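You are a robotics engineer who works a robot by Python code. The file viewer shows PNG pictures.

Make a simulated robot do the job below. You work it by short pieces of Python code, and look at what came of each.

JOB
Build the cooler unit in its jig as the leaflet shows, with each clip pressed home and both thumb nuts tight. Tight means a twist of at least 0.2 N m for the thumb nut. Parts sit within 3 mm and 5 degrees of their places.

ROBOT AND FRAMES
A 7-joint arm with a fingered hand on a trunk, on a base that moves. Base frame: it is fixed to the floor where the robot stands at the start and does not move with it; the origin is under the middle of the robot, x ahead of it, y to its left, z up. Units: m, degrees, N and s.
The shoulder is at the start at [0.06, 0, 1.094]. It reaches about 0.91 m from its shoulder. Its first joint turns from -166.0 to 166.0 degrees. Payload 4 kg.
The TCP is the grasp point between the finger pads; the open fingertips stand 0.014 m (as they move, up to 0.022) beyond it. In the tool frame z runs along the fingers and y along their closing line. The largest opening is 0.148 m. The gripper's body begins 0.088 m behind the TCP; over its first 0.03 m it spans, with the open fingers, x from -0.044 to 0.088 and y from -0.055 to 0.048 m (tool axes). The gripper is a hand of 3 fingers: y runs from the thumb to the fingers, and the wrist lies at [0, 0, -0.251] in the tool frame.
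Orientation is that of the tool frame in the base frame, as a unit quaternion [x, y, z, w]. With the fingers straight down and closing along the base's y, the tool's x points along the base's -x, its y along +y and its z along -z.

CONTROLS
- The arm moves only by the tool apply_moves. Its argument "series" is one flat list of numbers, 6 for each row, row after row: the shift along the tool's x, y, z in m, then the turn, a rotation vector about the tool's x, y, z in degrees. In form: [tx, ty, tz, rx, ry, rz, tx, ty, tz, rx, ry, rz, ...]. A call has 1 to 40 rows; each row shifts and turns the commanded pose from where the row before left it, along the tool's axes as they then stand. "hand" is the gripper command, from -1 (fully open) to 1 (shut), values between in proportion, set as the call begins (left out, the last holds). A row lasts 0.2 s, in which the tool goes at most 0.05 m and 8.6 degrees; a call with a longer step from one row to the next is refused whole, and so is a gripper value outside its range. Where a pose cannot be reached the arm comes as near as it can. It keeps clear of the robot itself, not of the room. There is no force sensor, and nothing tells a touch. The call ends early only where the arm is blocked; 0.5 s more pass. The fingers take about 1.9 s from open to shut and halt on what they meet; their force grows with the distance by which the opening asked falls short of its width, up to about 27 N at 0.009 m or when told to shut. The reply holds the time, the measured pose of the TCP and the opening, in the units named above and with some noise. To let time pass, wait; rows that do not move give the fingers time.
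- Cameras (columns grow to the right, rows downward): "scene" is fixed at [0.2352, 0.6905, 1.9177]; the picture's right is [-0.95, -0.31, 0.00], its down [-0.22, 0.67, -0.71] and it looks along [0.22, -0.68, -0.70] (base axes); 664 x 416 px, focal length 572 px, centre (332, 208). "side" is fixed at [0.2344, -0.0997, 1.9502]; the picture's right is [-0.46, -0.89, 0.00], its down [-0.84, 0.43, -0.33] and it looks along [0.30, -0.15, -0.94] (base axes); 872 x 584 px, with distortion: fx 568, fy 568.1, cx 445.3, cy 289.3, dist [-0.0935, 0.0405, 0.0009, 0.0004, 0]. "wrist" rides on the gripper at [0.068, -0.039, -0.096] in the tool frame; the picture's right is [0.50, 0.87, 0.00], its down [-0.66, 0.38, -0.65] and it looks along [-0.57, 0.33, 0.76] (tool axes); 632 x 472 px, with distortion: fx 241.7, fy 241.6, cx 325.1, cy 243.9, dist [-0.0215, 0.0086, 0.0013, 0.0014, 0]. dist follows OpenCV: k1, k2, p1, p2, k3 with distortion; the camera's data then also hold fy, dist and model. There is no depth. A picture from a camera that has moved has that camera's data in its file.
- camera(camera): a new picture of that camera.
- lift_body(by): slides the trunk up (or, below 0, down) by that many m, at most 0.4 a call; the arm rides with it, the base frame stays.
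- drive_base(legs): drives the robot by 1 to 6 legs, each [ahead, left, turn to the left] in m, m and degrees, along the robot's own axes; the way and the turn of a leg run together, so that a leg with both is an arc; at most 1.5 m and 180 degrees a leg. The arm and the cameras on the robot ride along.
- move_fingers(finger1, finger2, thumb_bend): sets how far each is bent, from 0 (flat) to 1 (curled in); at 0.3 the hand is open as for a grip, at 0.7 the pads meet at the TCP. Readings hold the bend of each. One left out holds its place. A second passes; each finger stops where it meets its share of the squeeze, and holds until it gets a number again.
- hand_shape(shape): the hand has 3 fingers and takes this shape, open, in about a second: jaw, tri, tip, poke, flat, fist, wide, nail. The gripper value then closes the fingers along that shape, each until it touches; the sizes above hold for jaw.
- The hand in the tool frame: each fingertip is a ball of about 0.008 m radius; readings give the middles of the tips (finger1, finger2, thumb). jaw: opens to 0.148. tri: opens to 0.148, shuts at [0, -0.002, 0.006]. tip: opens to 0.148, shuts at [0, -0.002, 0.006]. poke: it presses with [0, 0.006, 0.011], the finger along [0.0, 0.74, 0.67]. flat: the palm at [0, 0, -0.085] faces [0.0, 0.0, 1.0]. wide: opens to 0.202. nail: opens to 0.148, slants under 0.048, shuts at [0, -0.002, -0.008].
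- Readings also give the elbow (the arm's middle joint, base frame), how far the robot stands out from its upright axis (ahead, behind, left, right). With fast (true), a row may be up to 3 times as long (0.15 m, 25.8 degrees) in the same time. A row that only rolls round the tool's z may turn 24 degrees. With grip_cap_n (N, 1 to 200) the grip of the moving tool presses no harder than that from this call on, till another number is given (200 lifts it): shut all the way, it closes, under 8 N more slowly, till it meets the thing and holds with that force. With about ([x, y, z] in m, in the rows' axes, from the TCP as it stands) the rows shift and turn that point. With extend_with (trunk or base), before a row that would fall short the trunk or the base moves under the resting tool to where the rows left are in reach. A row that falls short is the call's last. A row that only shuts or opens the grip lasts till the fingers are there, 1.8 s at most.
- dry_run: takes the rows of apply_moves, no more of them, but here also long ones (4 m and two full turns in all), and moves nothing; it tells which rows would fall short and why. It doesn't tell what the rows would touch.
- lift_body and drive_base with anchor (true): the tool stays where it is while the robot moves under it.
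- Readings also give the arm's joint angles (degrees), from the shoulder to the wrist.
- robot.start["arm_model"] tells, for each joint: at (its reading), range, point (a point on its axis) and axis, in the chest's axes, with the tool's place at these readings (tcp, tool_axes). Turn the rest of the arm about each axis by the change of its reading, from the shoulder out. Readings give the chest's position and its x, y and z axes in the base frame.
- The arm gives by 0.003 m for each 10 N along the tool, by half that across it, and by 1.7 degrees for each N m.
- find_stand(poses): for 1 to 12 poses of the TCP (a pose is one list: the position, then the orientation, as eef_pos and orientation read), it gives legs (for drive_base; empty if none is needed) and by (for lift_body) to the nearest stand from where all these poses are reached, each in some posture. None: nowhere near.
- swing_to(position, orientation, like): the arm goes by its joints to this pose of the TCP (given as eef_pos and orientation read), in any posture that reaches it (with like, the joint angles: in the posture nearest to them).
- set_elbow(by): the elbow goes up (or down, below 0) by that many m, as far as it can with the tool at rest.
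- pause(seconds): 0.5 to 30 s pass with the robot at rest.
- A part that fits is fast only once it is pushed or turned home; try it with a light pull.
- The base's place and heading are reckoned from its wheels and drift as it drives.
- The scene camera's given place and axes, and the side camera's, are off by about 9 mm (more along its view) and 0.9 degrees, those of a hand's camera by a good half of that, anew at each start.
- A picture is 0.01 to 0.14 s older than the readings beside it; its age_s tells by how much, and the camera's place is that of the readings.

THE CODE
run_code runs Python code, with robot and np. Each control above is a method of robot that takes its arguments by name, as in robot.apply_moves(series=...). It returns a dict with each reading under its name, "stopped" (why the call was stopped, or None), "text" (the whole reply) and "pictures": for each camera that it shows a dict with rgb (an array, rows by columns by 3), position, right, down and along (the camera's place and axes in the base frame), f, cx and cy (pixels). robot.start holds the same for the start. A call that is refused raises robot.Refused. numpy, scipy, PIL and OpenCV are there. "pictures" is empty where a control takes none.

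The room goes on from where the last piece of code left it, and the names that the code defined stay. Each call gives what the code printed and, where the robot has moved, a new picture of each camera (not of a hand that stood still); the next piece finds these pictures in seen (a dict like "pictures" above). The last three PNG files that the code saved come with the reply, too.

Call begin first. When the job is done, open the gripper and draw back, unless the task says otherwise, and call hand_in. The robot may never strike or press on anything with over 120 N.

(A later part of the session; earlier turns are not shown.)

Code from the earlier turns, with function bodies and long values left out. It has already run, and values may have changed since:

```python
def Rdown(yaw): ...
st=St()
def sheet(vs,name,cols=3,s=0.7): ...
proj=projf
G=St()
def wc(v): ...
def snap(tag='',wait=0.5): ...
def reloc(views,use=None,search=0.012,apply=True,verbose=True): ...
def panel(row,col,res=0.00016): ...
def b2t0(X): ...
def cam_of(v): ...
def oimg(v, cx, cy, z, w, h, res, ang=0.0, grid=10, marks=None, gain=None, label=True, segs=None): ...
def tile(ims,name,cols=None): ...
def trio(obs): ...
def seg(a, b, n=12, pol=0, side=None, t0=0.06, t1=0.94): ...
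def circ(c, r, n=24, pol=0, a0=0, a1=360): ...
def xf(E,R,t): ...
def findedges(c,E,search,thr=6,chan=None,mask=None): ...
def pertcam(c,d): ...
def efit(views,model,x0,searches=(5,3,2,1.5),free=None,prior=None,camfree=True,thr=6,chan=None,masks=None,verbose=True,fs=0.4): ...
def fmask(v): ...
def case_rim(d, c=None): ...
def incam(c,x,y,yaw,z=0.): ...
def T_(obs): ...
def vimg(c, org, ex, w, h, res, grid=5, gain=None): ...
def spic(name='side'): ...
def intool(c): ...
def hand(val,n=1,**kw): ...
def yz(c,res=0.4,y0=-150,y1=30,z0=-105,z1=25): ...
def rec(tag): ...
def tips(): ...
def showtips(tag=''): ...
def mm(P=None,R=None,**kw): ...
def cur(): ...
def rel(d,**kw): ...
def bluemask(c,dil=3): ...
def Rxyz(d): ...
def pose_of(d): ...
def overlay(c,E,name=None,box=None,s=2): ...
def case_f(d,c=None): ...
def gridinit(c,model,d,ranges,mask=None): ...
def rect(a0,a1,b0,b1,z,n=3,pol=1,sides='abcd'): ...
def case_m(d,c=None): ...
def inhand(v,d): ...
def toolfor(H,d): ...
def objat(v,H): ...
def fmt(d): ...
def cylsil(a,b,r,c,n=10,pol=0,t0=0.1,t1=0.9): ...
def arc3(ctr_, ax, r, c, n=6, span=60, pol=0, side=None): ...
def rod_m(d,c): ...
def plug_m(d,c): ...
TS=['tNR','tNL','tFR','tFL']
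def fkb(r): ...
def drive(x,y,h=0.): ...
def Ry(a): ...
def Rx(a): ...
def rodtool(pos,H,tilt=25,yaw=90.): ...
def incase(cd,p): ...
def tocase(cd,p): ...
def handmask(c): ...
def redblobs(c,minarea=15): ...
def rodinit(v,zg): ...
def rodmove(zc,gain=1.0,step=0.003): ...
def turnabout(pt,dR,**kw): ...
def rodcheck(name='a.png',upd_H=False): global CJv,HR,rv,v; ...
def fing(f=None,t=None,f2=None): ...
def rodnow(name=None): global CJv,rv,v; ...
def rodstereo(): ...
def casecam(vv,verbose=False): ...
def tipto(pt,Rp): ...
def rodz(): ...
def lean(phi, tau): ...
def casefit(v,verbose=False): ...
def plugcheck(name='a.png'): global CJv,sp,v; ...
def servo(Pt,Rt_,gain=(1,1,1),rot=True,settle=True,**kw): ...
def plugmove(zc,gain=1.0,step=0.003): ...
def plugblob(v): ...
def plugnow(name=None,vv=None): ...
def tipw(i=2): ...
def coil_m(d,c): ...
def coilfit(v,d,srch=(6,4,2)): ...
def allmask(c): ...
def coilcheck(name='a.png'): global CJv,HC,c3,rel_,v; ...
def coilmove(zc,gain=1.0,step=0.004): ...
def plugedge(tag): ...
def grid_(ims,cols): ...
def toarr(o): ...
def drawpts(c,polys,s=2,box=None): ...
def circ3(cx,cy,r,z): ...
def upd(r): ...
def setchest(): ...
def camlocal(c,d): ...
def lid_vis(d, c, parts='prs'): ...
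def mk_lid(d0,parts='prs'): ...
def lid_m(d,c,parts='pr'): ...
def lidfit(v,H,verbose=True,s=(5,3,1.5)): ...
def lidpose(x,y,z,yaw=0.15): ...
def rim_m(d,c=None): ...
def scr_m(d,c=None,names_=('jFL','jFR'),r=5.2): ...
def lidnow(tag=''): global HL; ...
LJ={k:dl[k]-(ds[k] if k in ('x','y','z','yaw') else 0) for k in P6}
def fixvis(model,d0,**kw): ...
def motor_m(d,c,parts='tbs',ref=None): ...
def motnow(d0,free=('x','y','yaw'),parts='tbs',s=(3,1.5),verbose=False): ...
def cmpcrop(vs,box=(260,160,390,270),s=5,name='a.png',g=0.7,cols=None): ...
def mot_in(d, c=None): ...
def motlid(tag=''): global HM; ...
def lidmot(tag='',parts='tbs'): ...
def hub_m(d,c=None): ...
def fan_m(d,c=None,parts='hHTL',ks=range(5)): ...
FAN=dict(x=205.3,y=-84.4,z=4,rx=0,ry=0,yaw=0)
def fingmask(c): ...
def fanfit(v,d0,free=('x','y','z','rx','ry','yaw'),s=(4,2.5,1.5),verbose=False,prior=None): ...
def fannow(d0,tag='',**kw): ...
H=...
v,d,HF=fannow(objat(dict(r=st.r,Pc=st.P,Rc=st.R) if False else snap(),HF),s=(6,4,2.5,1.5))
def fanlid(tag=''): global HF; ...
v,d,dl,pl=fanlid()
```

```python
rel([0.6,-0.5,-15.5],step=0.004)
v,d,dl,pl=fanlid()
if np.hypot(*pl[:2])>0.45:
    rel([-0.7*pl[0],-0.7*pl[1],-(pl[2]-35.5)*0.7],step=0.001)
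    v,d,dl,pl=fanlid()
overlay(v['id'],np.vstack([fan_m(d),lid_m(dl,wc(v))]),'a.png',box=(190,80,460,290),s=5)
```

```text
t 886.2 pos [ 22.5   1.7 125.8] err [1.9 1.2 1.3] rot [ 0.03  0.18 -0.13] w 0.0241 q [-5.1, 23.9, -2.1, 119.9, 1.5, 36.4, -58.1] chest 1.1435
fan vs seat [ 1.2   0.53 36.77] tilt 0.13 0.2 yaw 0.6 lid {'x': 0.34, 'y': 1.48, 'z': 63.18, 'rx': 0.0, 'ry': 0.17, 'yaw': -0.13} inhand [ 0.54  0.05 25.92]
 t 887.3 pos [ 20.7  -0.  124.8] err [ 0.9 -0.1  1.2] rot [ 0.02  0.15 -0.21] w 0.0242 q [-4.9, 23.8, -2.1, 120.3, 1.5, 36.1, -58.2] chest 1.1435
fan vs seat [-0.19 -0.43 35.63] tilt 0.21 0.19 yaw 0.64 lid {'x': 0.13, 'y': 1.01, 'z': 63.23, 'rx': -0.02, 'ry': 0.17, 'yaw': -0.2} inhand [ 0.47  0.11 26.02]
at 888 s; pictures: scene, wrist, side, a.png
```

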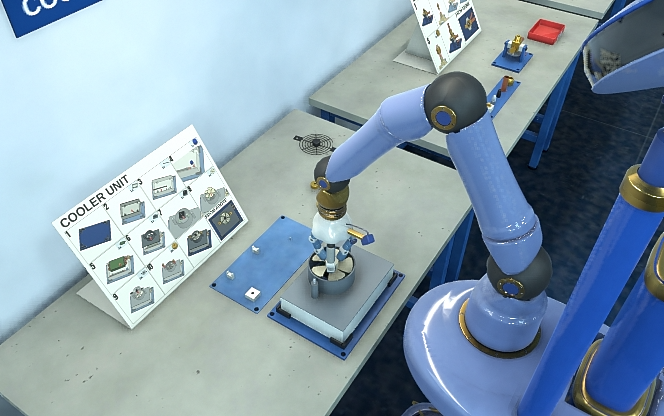

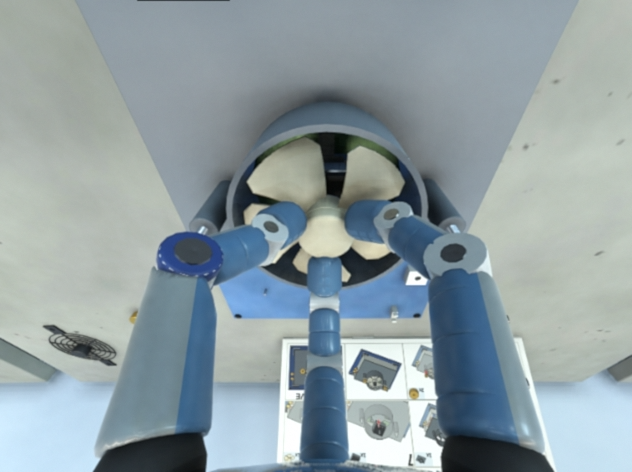

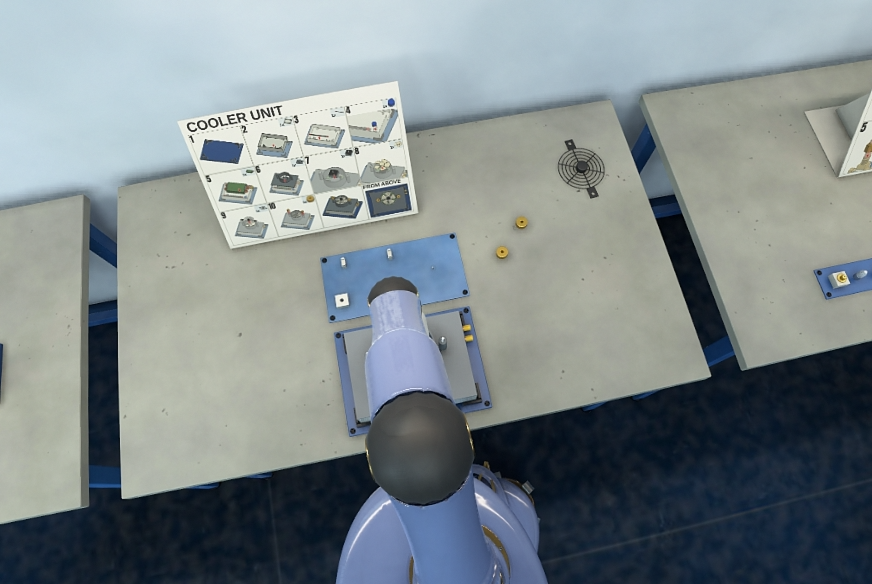

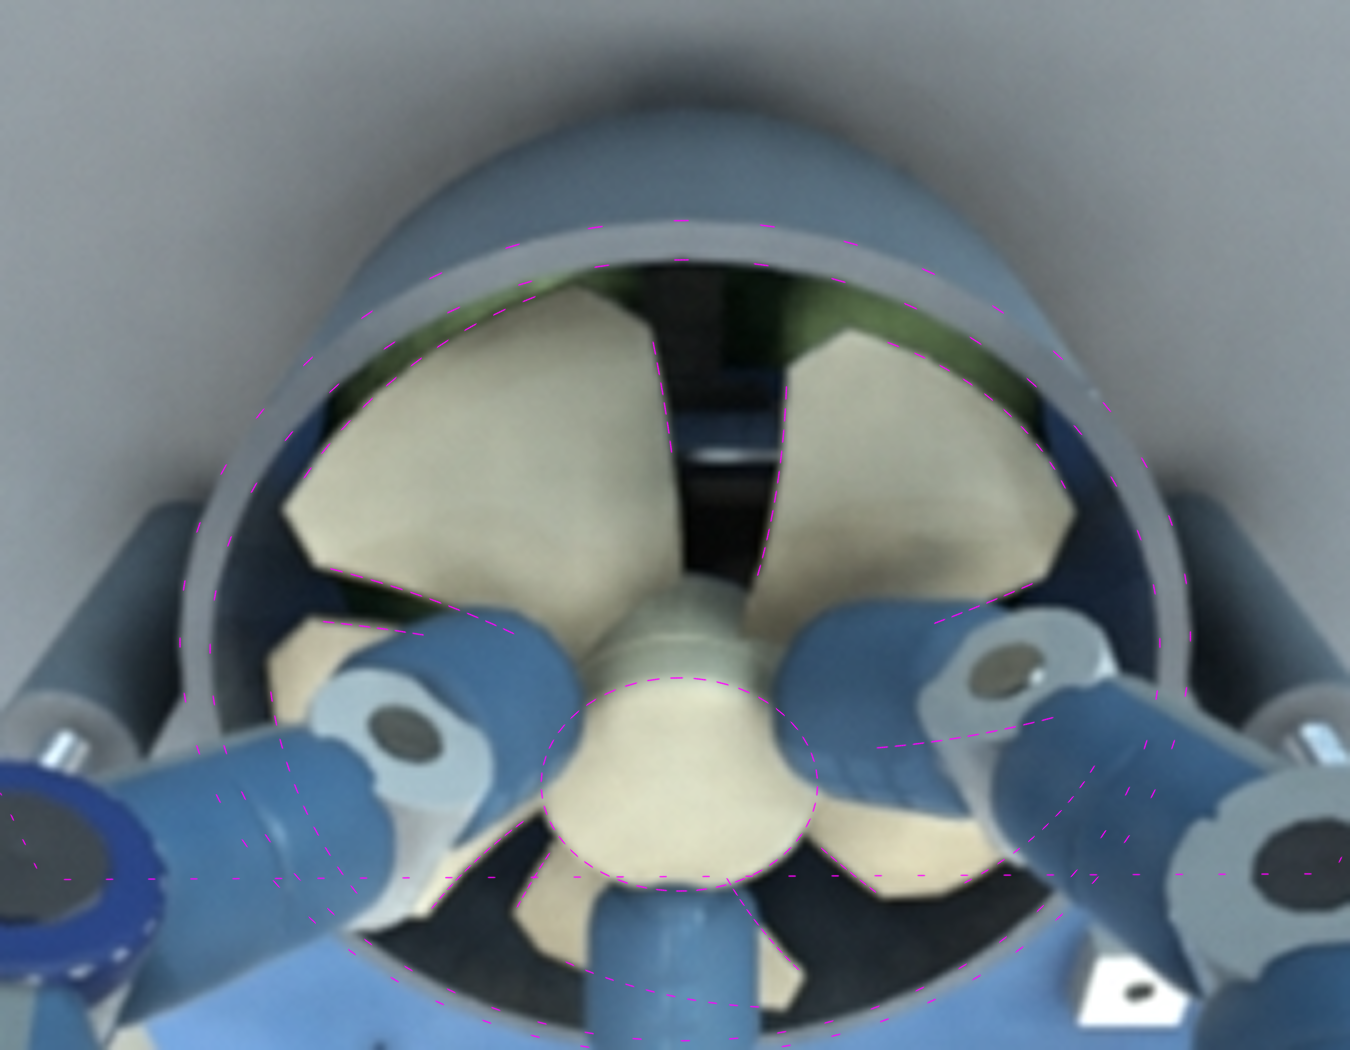

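```python
rel([0.1,0.3,-3.5],step=0.001)
v,d,dl,pl=fanlid()
if pl[2]<33.0:
    rel([-0.5*pl[0],-0.5*pl[1],-4],step=0.001); v,d,dl,pl=fanlid()
    if pl[2]<29.3:
        rel([-0.5*pl[0],-0.5*pl[1],-4],step=0.001); v,d,dl,pl=fanlid()
showtips()
```

```text
t 888.7 pos [ 20.1   2.1 121.7] err [0.2 1.7 1.6] rot [ 0.04  0.26 -0.15] w 0.0242 q [-5.1, 24.2, -2.0, 120.4, 1.5, 35.7, -58.0] chest 1.1435
fan vs seat [-0.02  0.7  32.29] tilt 0.18 0.2 yaw 0.58 lid {'x': 0.29, 'y': 1.75, 'z': 63.14, 'rx': -0.01, 'ry': 0.14, 'yaw': -0.13} inhand [ 0.36  0.16 26.17]
 t 890.4 pos [ 19.9   1.5 117.4] err [0.1 1.4 1.3] rot [ 0.01  0.16 -0.14] w 0.0235 q [-5.0, 24.7, -2.0, 120.6, 1.5, 34.9, -58.1] chest 1.1435
fan vs seat [ 0.06 -0.02 27.99] tilt -0.66 -0.62 yaw 0.53 lid {'x': -0.15, 'y': 1.27, 'z': 63.09, 'rx': -0.02, 'ry': 0.16, 'yaw': -0.09} inhand [-0.33  0.19 26.48]
 t 892.1 pos [ 20.4   2.  113.6] err [0.6 1.9 1.5] rot [ 0.06  0.16 -0.14] w 0.0235 q [-5.0, 25.3, -1.9, 120.6, 1.6, 34.3, -58.1] chest 1.1435
fan vs seat [ 0.01  0.04 24.21] tilt -0.75 0.01 yaw 0.49 lid {'x': 0.26, 'y': 1.91, 'z': 63.38, 'rx': 0.03, 'ry': 0.13, 'yaw': -0.1} inhand [-0.04 -0.01 26.4 ]
 w 0.0235 r [20.1 20.8 20. ] tips [[17.5, 9.9, 5.9], [-18.3, 9.9, 5.9], [-0.2, -20.0, 5.9]]
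at 893 s; pictures: scene, wrist, side
```

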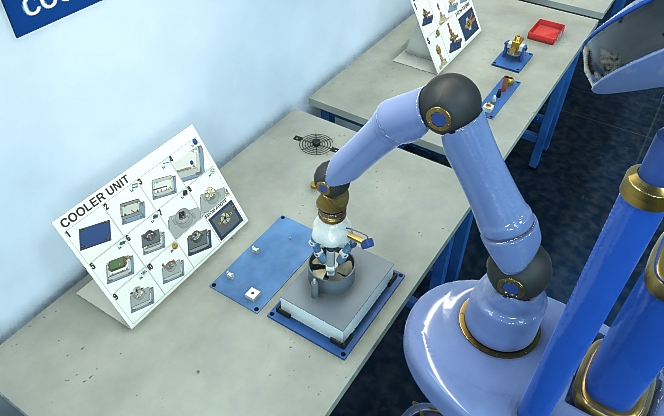

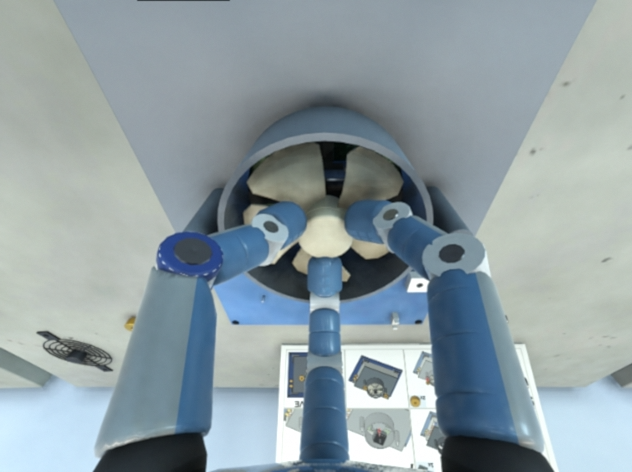

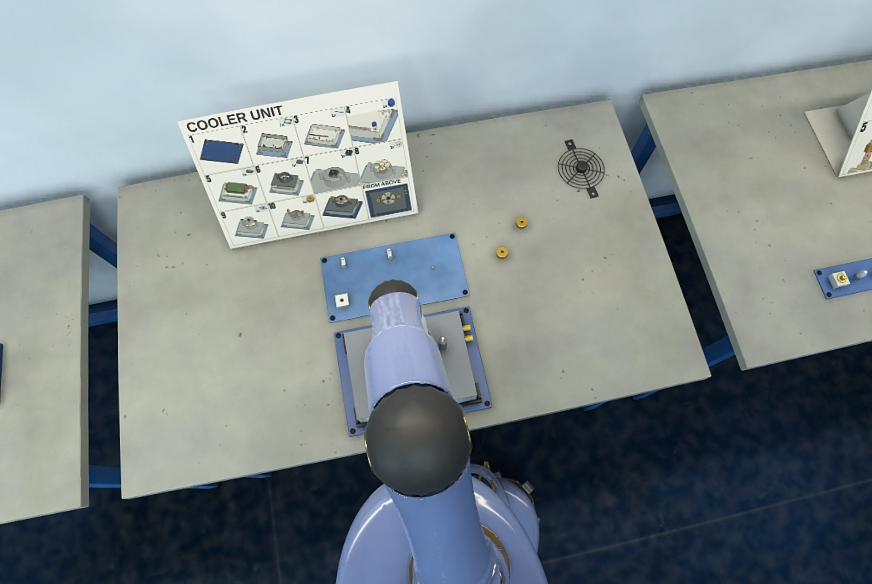

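```python
for i in range(4):
    rel([0,-0.1,-2.2],step=0.001); v,d,dl,pl=fanlid()
showtips()
```

```text
t 893.5 pos [ 20.4   1.4 110.4] err [0.6 1.4 0.5] rot [ 0.05  0.19 -0.22] w 0.0235 q [-4.9, 25.7, -1.9, 120.7, 1.6, 33.8, -58.1] chest 1.1435
fan vs seat [-0.07  0.01 21.19] tilt -0.62 0.14 yaw 0.58 lid {'x': -0.35, 'y': 1.68, 'z': 63.06, 'rx': 0.0, 'ry': 0.13, 'yaw': -0.21} inhand [ 0.03  0.01 26.41]
 t 894.8 pos [ 21.1   1.4 110.7] err [1.3 1.5 3. ] rot [ 0.05  0.08 -0.21] w 0.0236 q [-4.9, 25.7, -1.9, 120.6, 1.6, 33.8, -58.1] chest 1.1436
fan vs seat [ 0.13  0.07 21.65] tilt -0.03 0.02 yaw 0.59 lid {'x': -0.45, 'y': 1.72, 'z': 63.1, 'rx': -0.01, 'ry': 0.17, 'yaw': -0.23} inhand [ 0.15  0.13 26.02]
 t 895.9 pos [ 21.2   1.4 110.3] err [1.4 1.6 4.8] rot [ 0.04  0.03 -0.26] w 0.0241 q [-4.9, 25.8, -1.9, 120.6, 1.6, 33.7, -58.1] chest 1.1429
fan vs seat [ 0.22  0.06 21.59] tilt 0.03 -0.02 yaw 0.56 lid {'x': 0.33, 'y': 1.82, 'z': 63.45, 'rx': 0.02, 'ry': 0.09, 'yaw': -0.19} inhand [ 0.23  0.19 25.87]
 t 897.1 pos [ 21.6   1.2 110.4] err [1.8 1.5 7.1] rot [-0.02 -0.06 -0.26] w 0.0242 q [-5.0, 25.8, -2.0, 120.6, 1.5, 33.6, -58.0] chest 1.1429
fan vs seat [ 0.11  0.05 21.68] tilt 0.0 -0.03 yaw 0.57 lid {'x': 0.06, 'y': 1.57, 'z': 63.02, 'rx': -0.0, 'ry': 0.16, 'yaw': -0.19} inhand [ 0.3   0.11 25.54]
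 w 0.0245 r [20.1 19.8 20. ] tips [[17.5, 9.9, 5.9], [-17.2, 9.8, 4.9], [-0.2, -20.0, 5.9]]
at 898 s; pictures: scene, wrist, side
```

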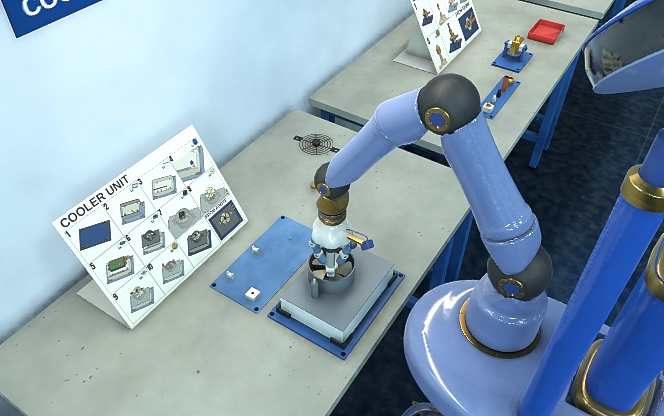

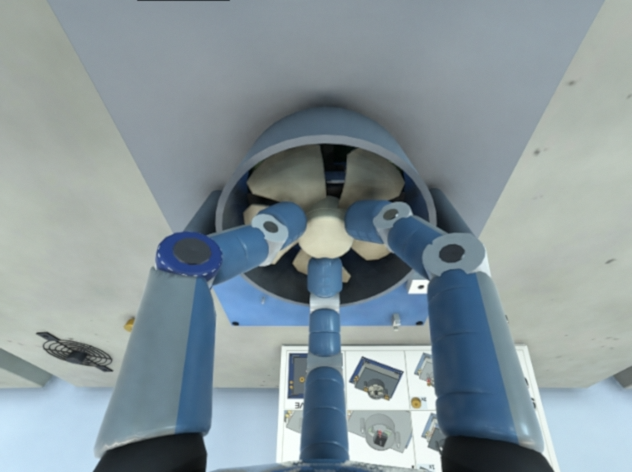

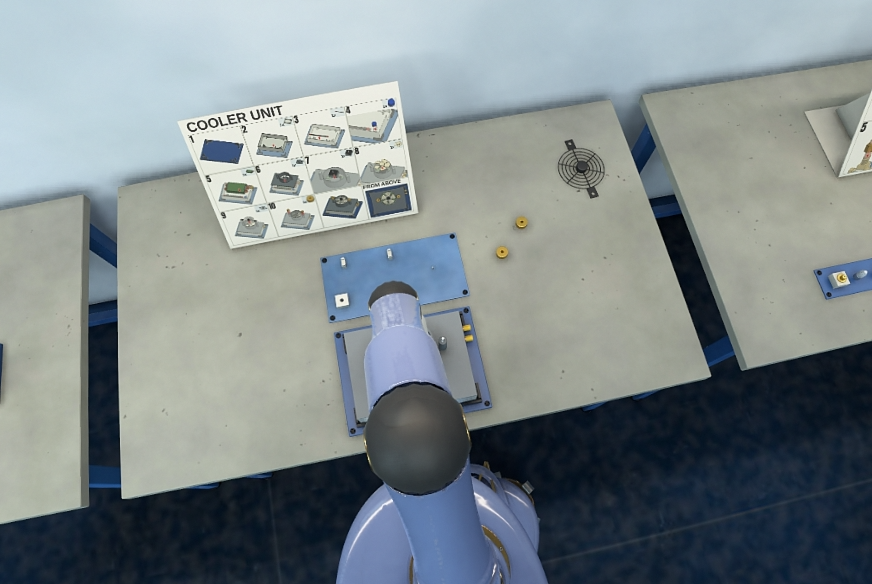

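```python
rel([0,0,5.8],step=0.002); v,d,dl,pl=fanlid()
rel([0,0,3.0],step=0.001); v,d,dl,pl=fanlid(); showtips()
```

```text
t 898.5 pos [ 21.1   1.3 111.3] err [1.2 1.6 2.2] rot [ 0.05  0.11 -0.25] w 0.0244 q [-4.9, 25.6, -1.9, 120.6, 1.5, 33.9, -58.0] chest 1.1427
fan vs seat [ 0.25  0.03 22.08] tilt -0.07 -0.1 yaw 0.58 lid {'x': 0.25, 'y': 1.31, 'z': 63.0, 'rx': 0.01, 'ry': 0.14, 'yaw': -0.19} inhand [-0.04 -0.01 25.97]
 t 899.7 pos [ 20.8   1.9 112.5] err [1.  2.2 0.4] rot [ 0.03  0.16 -0.19] w 0.0239 q [-5.0, 25.4, -1.9, 120.6, 1.5, 34.1, -58.0] chest 1.1433
fan vs seat [ 0.19  0.04 22.19] tilt -0.01 0.0 yaw 0.58 lid {'x': 0.16, 'y': 1.45, 'z': 63.22, 'rx': 0.01, 'ry': 0.13, 'yaw': -0.24} inhand [-0.15 -0.2  27.07]
 w 0.024 r [19.4 20.  20. ] tips [[16.8, 9.7, 5.7], [-17.3, 10.0, 6.4], [-0.2, -20.0, 5.9]]
at 900 s; pictures: scene, wrist, side
```

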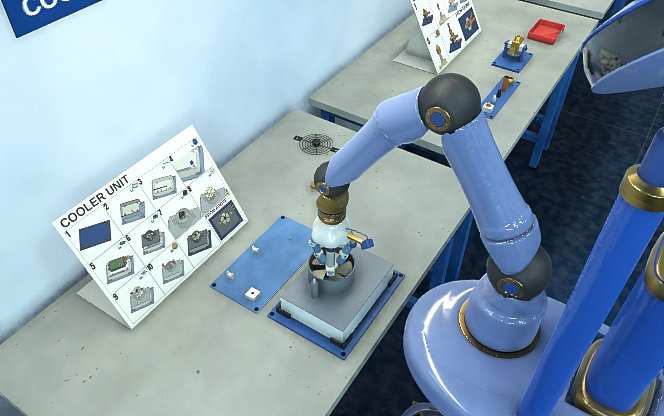

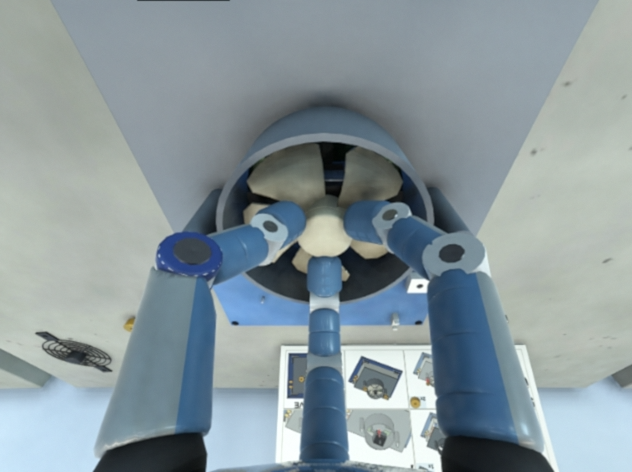

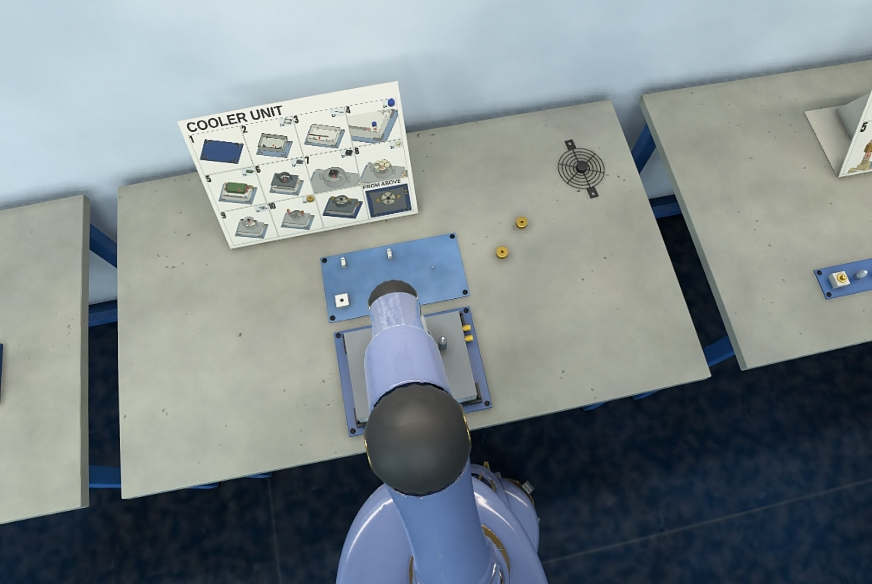

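```python
hand(0.5,n=2); rel([0,0,50],step=0.015)
hand(-0.3,grip_cap_n=200)
mm([20,0,160],Rdown(-30)); s1=snap('unit')
mm([10,-40,158],Rdown(-90)); s2=snap('unit')
mm([20,-20,158],Rdown(-120)); s3=snap('unit')
sheet([s1,s2,s3],'a.png',cols=2,s=1.0)
print(s1['id'])
```

```text
t 902.8 pos [ 20.4   1.2 163.4] err [0.6 1.5 1.3] rot [ 0.08  0.11 -0.24] w 0.0361 q [-4.9, 18.9, -1.9, 118.9, 1.0, 42.3, -57.6] chest 1.1434
 t 904.7 pos [ 20.1   1.6 161.3] err [0.1 1.6 1.3] rot [ 0.04  0.23 -0.16] w 0.0959 q [-4.8, 19.2, -1.7, 119.0, 0.9, 42.0, -58.0] chest 1.1434
 t 907.5 pos [ 11.5 -38.8 160.2] err [1.5 1.2 2.2] rot [-0.01  0.29 -0.43] w 0.0959 q [-12.8, 18.9, -17.6, 120.8, 8.4, 41.7, -10.5] chest 1.1409
 t 909.6 pos [ 20.9 -19.3 161.1] err [0.9 0.7 3.1] rot [ 0.17 -0.02 -0.43] w 0.0959 q [-19.9, 20.5, -22.7, 119.0, 11.7, 42.6, 19.6] chest 1.1409
268
at 910 s; pictures: scene, wrist, side, a.png
```

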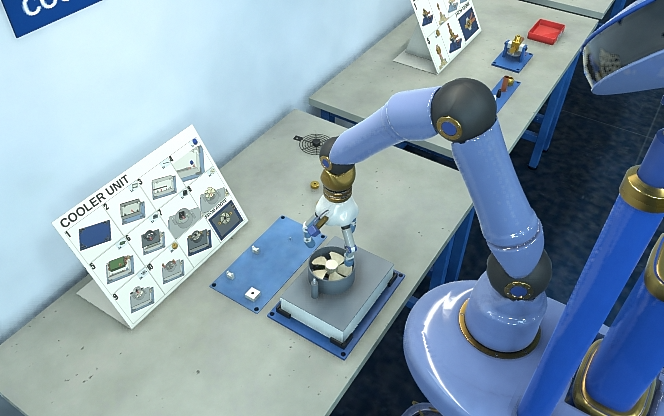

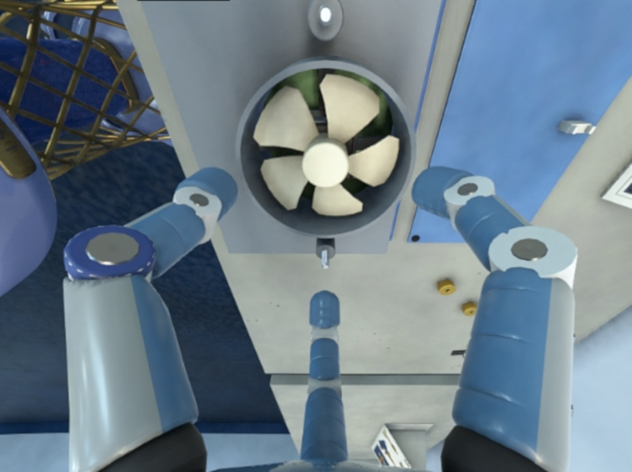

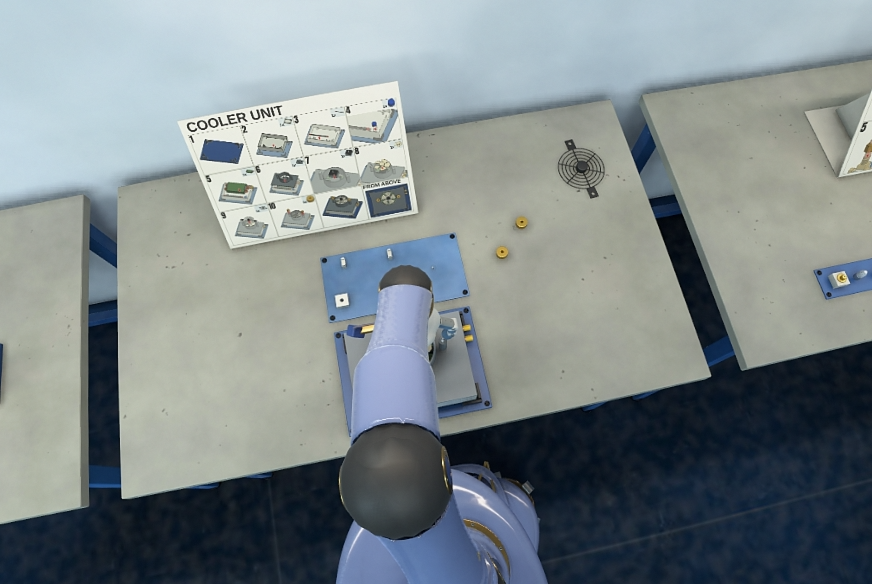

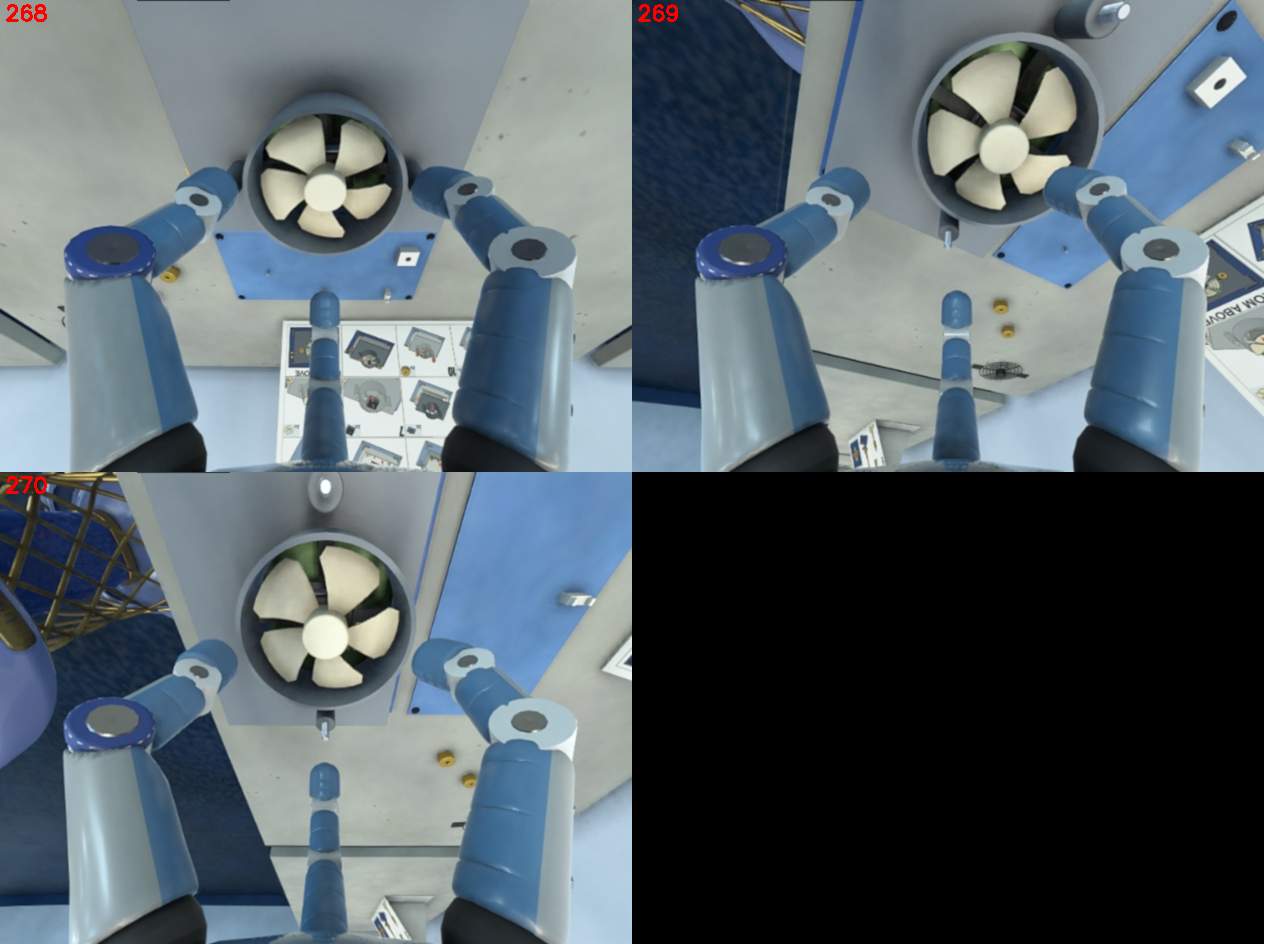

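```python
SG=dict(sy=69.9,hp=47.0,rp=7.9,rs=3.0,hs=63.0,ox=20.05)
def stud_m(d,c,sides=(1,-1),parts='pst'):
    g=dict(SG); g.update({k:d[k] for k in d if k in SG}); cl=camlocal(c,d); E=[]
    for s in sides:
        o=[g['ox'],s*g['sy']]
        if 'p' in parts: E.append(circ([*o,g['hp']],g['rp'],n=20,pol=0))
        if 's' in parts: E.append(cylsil([*o,g['hp']+1],[*o,g['hs']-1.5],g['rs'],cl,n=6))
        if 't' in parts: E.append(circ([*o,g['hs']],g['rs']*0.8,n=10,pol=0))
    return xf(np.vstack(E),*pose_of(d))
ims=[]
for i in (223,224,269,270):
    c=wc(i); dl=efit([i],mk_lid(LJ,'pr'),dict(LJ),searches=(4,2,1.5),camfree=False,verbose=False,prior=dict(rx=0.15,ry=0.15))
    for s in (1,-1):
        Ro,to=pose_of(dl); u=np.array(proj(c,(Ro@np.array([20,s*70,55])+to)/1e3)).ravel().astype(int)
        u=np.clip(u,[33,33],[598,438])
        ims.append(overlay(i,stud_m(dl,c,(s,)),box=(u[0]-33,u[1]-33,u[0]+33,u[1]+33),s=5))
tile(ims,'a.png',cols=4)
```

```text
at 910 s; pictures: a.png
```

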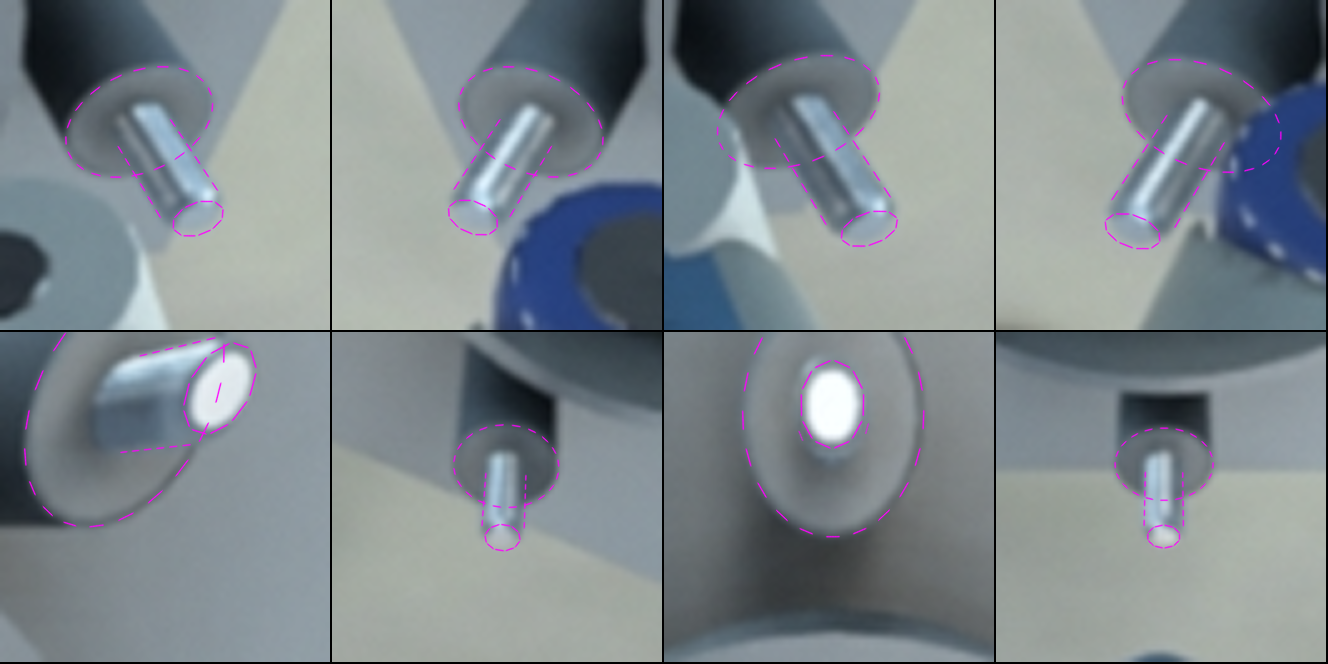

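```python
mm([20,-20,200],Rdown(-90))
drive(-0.43,-0.27,0.0)
drive(-0.275,-0.27,0.0)
hand(-1)
mm([170,-120,170],Rdown(-60))
mm([205,-80,110],Rdown(-30)); va=snap('reloc')
mm([205,-60,110],Rdown(-100)); vb=snap('reloc')
mm([200,-60,120],Rdown(10)); vc=snap('reloc')
reloc([va,vb,vc],use=TS); print(G.yaw,G.t)
```

```text
t 911.4 pos [ 20.7 -19.7 203.4] err [0.7 0.3 3.4] rot [ 0.09 -0.17 -0.23] w 0.0959 q [-15.9, 15.0, -17.8, 116.8, 6.1, 48.9, -5.8] chest 1.1409
drive [[0.001609039198325979, -0.2559274268575987, 0.0]] -> [-0.4268 -0.2701 -1.0877] None
 t 914.7 pos [  18.8 -274.1  203.1] err [0. 0. 0.] rot [0. 0. 0.] w 0.0959 q [-15.9, 15.0, -17.8, 116.8, 6.2, 48.9, -5.7] chest 1.1422
drive [[0.1517567611818201, 0.0030214896387541017, 0.0]] -> [-0.2786 -0.2693 -0.6877] None
 t 917.6 pos [ 169.8 -272.1  202.9] err [0. 0. 0.] rot [0. 0. 0.] w 0.0959 q [-15.9, 15.0, -17.8, 116.8, 6.2, 49.0, -5.7] chest 1.1415
 t 920.9 pos [ 170.9 -118.8  170.2] err [0.9 1.2 0.2] rot [-0.11 -0.11 -0.15] w 0.1468 q [-26.9, 21.9, -5.8, 112.6, 2.8, 45.6, -11.1] chest 1.1415
 t 922.4 pos [204.2 -81.4 110.4] err [-0.8 -1.4  0.4] rot [-0.38  0.08  0.29] w 0.1468 q [-23.4, 34.5, 1.9, 104.0, -2.1, 41.8, -34.5] chest 1.1415
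 t 925.7 pos [205.5 -61.  111.3] err [ 0.5 -1.   1.3] rot [ 0.01 -0.02 -0.05] w 0.1468 q [-38.9, 36.5, -15.6, 101.8, 13.4, 43.5, 25.7] chest 1.1415
 t 930.4 pos [199.4 -59.9 119.9] err [-0.6  0.1 -0.1] rot [-0.1   0.15  0.19] w 0.1468 q [-17.8, 34.6, 12.4, 102.7, -10.2, 43.9, -65.5] chest 1.1414
reloc [-1.25 -1.67  0.45] -0.324 [(271, 'tNR', 117, [-0.2, -0.2]), (271, 'tFR', 93, [0.2, 0.4]), (272, 'tNR', 85, [-0.1, -0.4]), (272, 'tFR', 84, [0.2, -0.6]), (273, 'tFR', 96, [-0.3, -0.0]), (273, 'tFL', 62, [-0.1, -0.0])]
-16.73642339219052 [ 0.4676 -0.1455  0.8205]
at 931 s; pictures: scene, wrist, side
```

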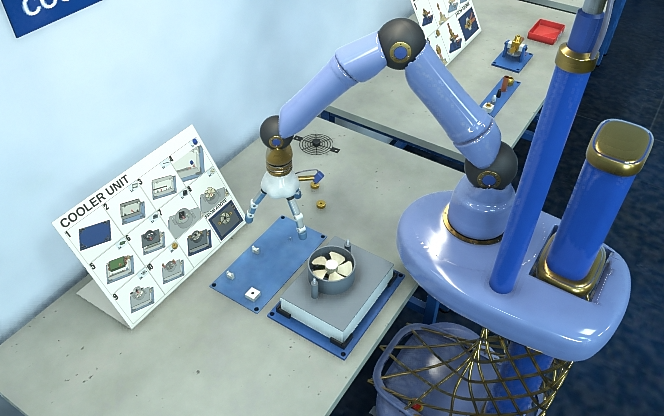

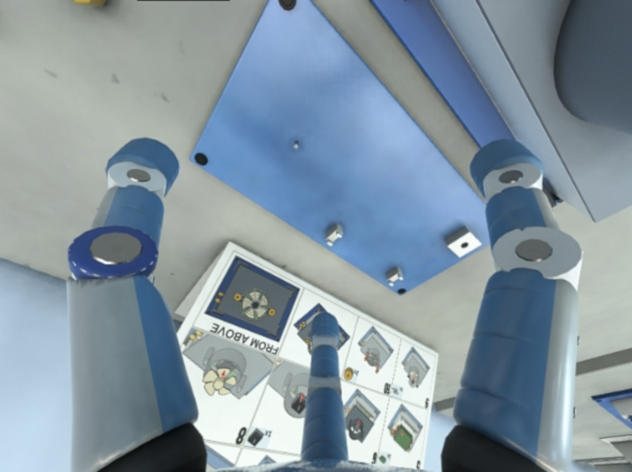

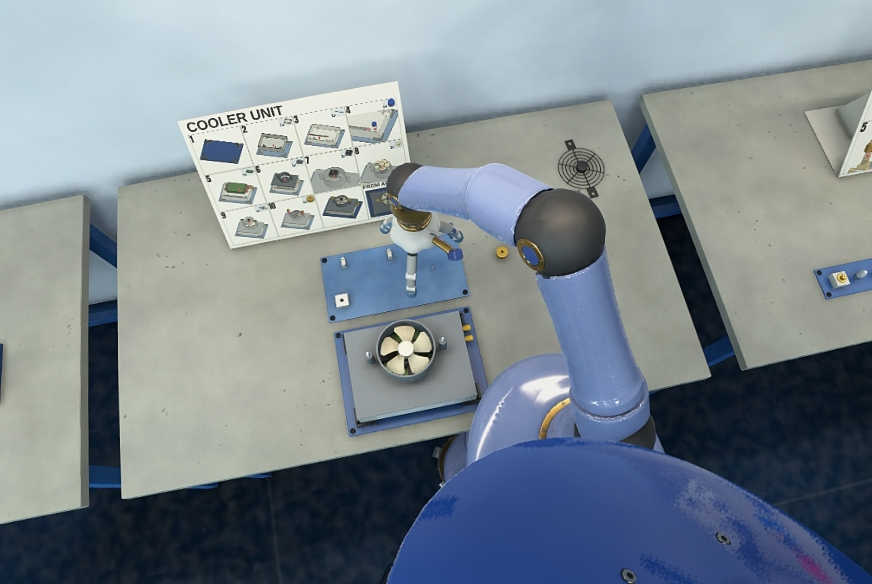

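```python
mm([240,-260,110],Rdown(-20))
mm([245,-265,45],Rdown(-20)); n1=snap('nuts')
mm([245,-275,45],Rdown(-80)); n2=snap('nuts')
mm([300,-400,60],Rdown(-80))
mm([350,-440,55],Rdown(-70)); g1=snap('grill')
mm([375,-460,55],Rdown(-120)); g2=snap('grill')
mm([375,-460,55],Rdown(-30)); g3=snap('grill')
mm([375,-470,55],Rdown(20)); g4=snap('grill')
sheet([n1,n2,g1,g2,g3,g4],'a.png',cols=2,s=1.0)
```

```text
t 932.6 pos [ 240.3 -259.2  108.6] err [ 0.3  0.8 -1.4] rot [ 0.03  0.38 -0.12] w 0.1468 q [0.8, 34.0, 2.9, 105.3, -2.4, 41.1, -66.9] chest 1.1413
 t 933.6 pos [ 246.4 -264.5   44.8] err [ 1.4  0.5 -0.2] rot [-0.2  -0.06 -0.07] w 0.1468 q [1.0, 42.3, 2.5, 104.5, -3.4, 33.2, -66.7] chest 1.1413
 t 936.6 pos [ 245.3 -275.4   45.5] err [ 0.3 -0.4  0.5] rot [ 0.05 -0.06  0.12] w 0.1468 q [-9.3, 42.8, -12.5, 104.8, 15.3, 34.0, -23.3] chest 1.1416
 t 938.3 pos [ 302.1 -399.9   59.3] err [ 2.1  0.1 -0.7] rot [0.12 0.25 0.21] w 0.1468 q [5.7, 50.2, -12.3, 85.5, 13.2, 46.0, -33.6] chest 1.1416
 t 939.2 pos [ 351.5 -437.4   53.7] err [ 1.5  2.6 -1.3] rot [-0.04 -0.16  0.22] w 0.1468 q [10.9, 59.3, -9.8, 67.0, 10.4, 54.4, -42.7] chest 1.1416
 t 941.9 pos [ 375.9 -459.8   55.3] err [0.9 0.2 0.3] rot [-0.16  0.24 -0.14] w 0.1468 q [8.9, 66.6, -19.5, 53.5, 19.9, 62.8, 3.3] chest 1.1416
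 t 945.8 pos [ 375.5 -460.8   54.2] err [ 0.5 -0.8 -0.8] rot [-0.18 -0.19  0.27] w 0.1468 q [16.1, 65.0, -3.4, 54.3, 3.4, 60.5, -79.9] chest 1.1417
 t 948.6 pos [ 375.  -469.5   55.3] err [0.  0.5 0.3] rot [0.02 0.08 0.13] w 0.1468 q [21.4, 66.0, 6.8, 52.3, -7.0, 62.1, -125.9] chest 1.1417
at 949 s; pictures: scene, wrist, side, a.png
```

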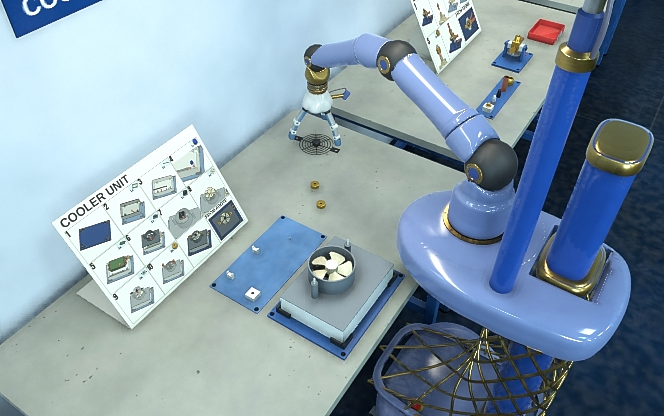

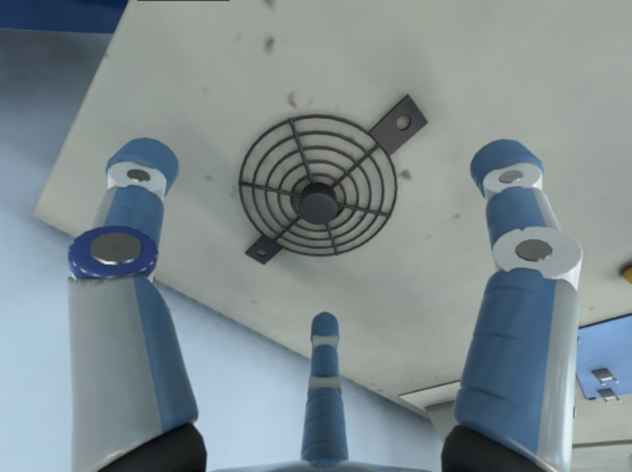

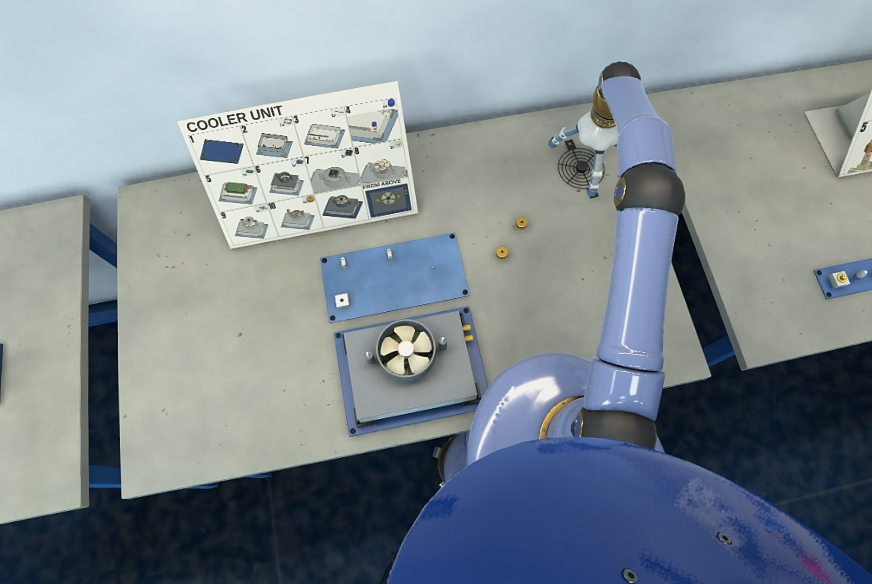

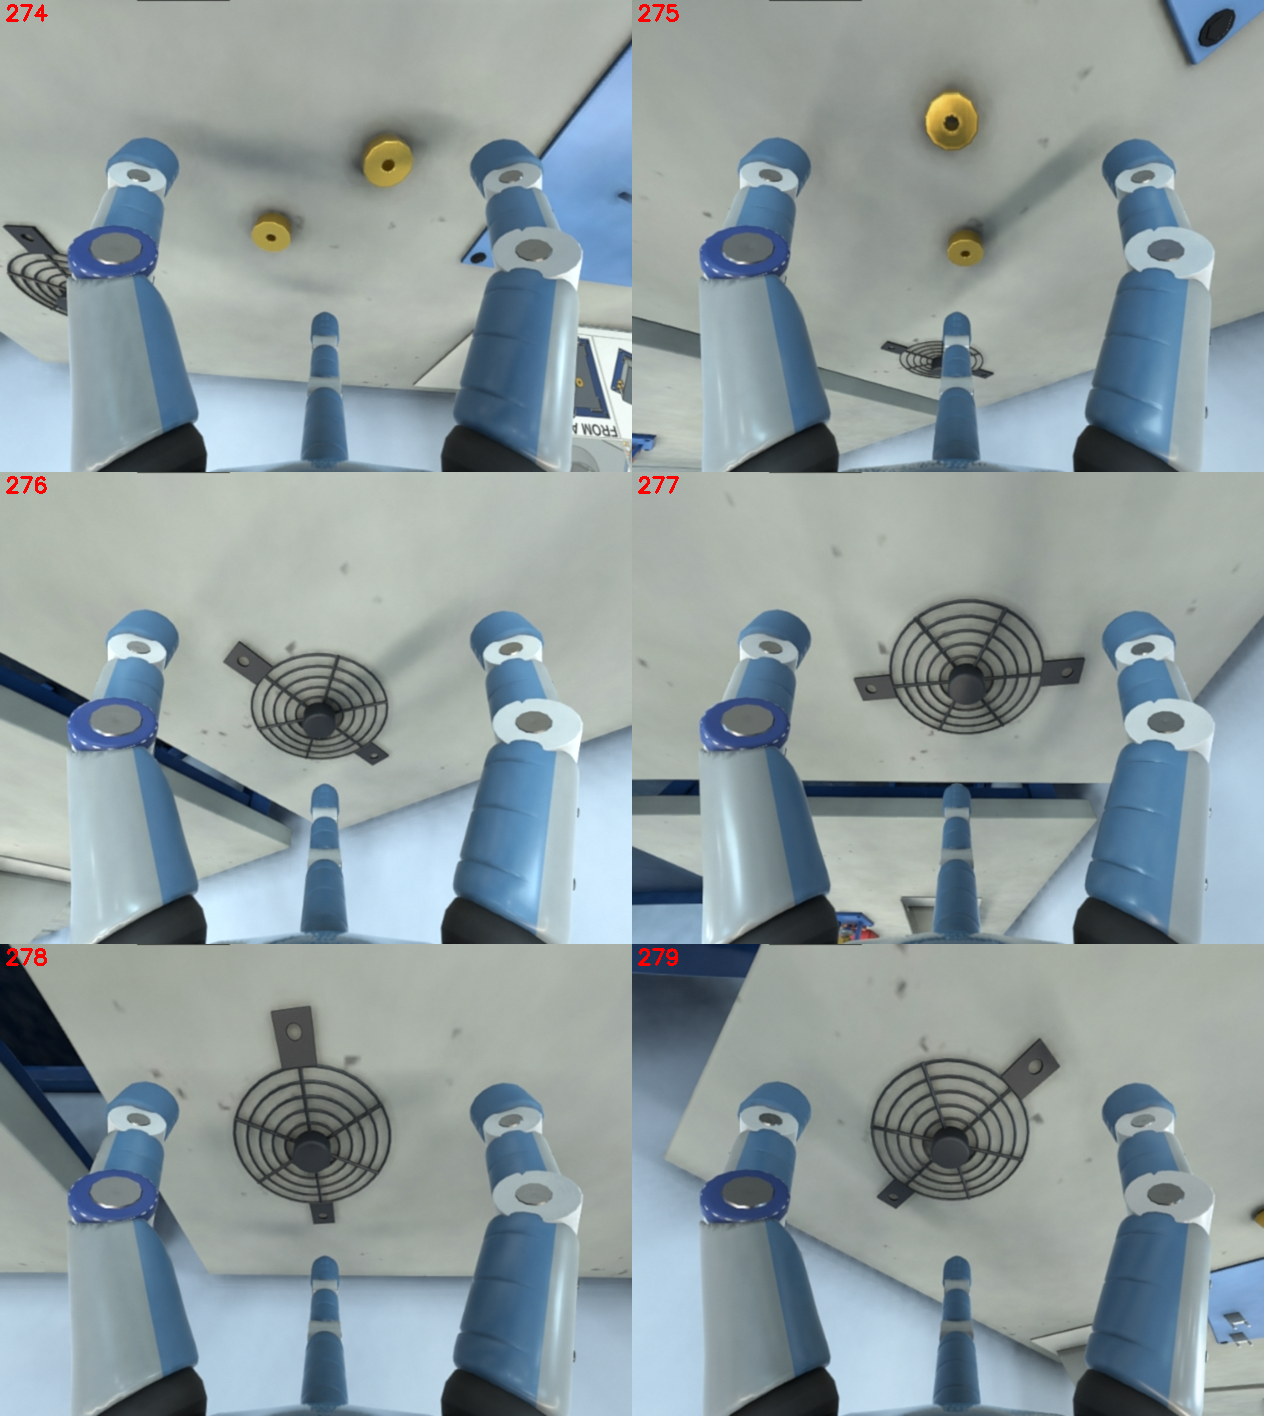

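```python
ims=[oimg(i,381,-467,2,130,180,0.27,grid=10,gain=(20,200)) for i in (277,278,279)]
tile(ims,'a.png',cols=3)
ims=[oimg(i,381,-467,15,50,50,0.15,grid=10,gain=(20,130)) for i in (276,277,278,279)]
ims+=[oimg(i,x_,y_,10,50,50,0.15,grid=10) for x_,y_ in ((208,-236),(268,-295)) for i in (274,275)]
tile(ims,'b.png',cols=4)
```

```text
at 949 s; pictures: a.png, b.png
```

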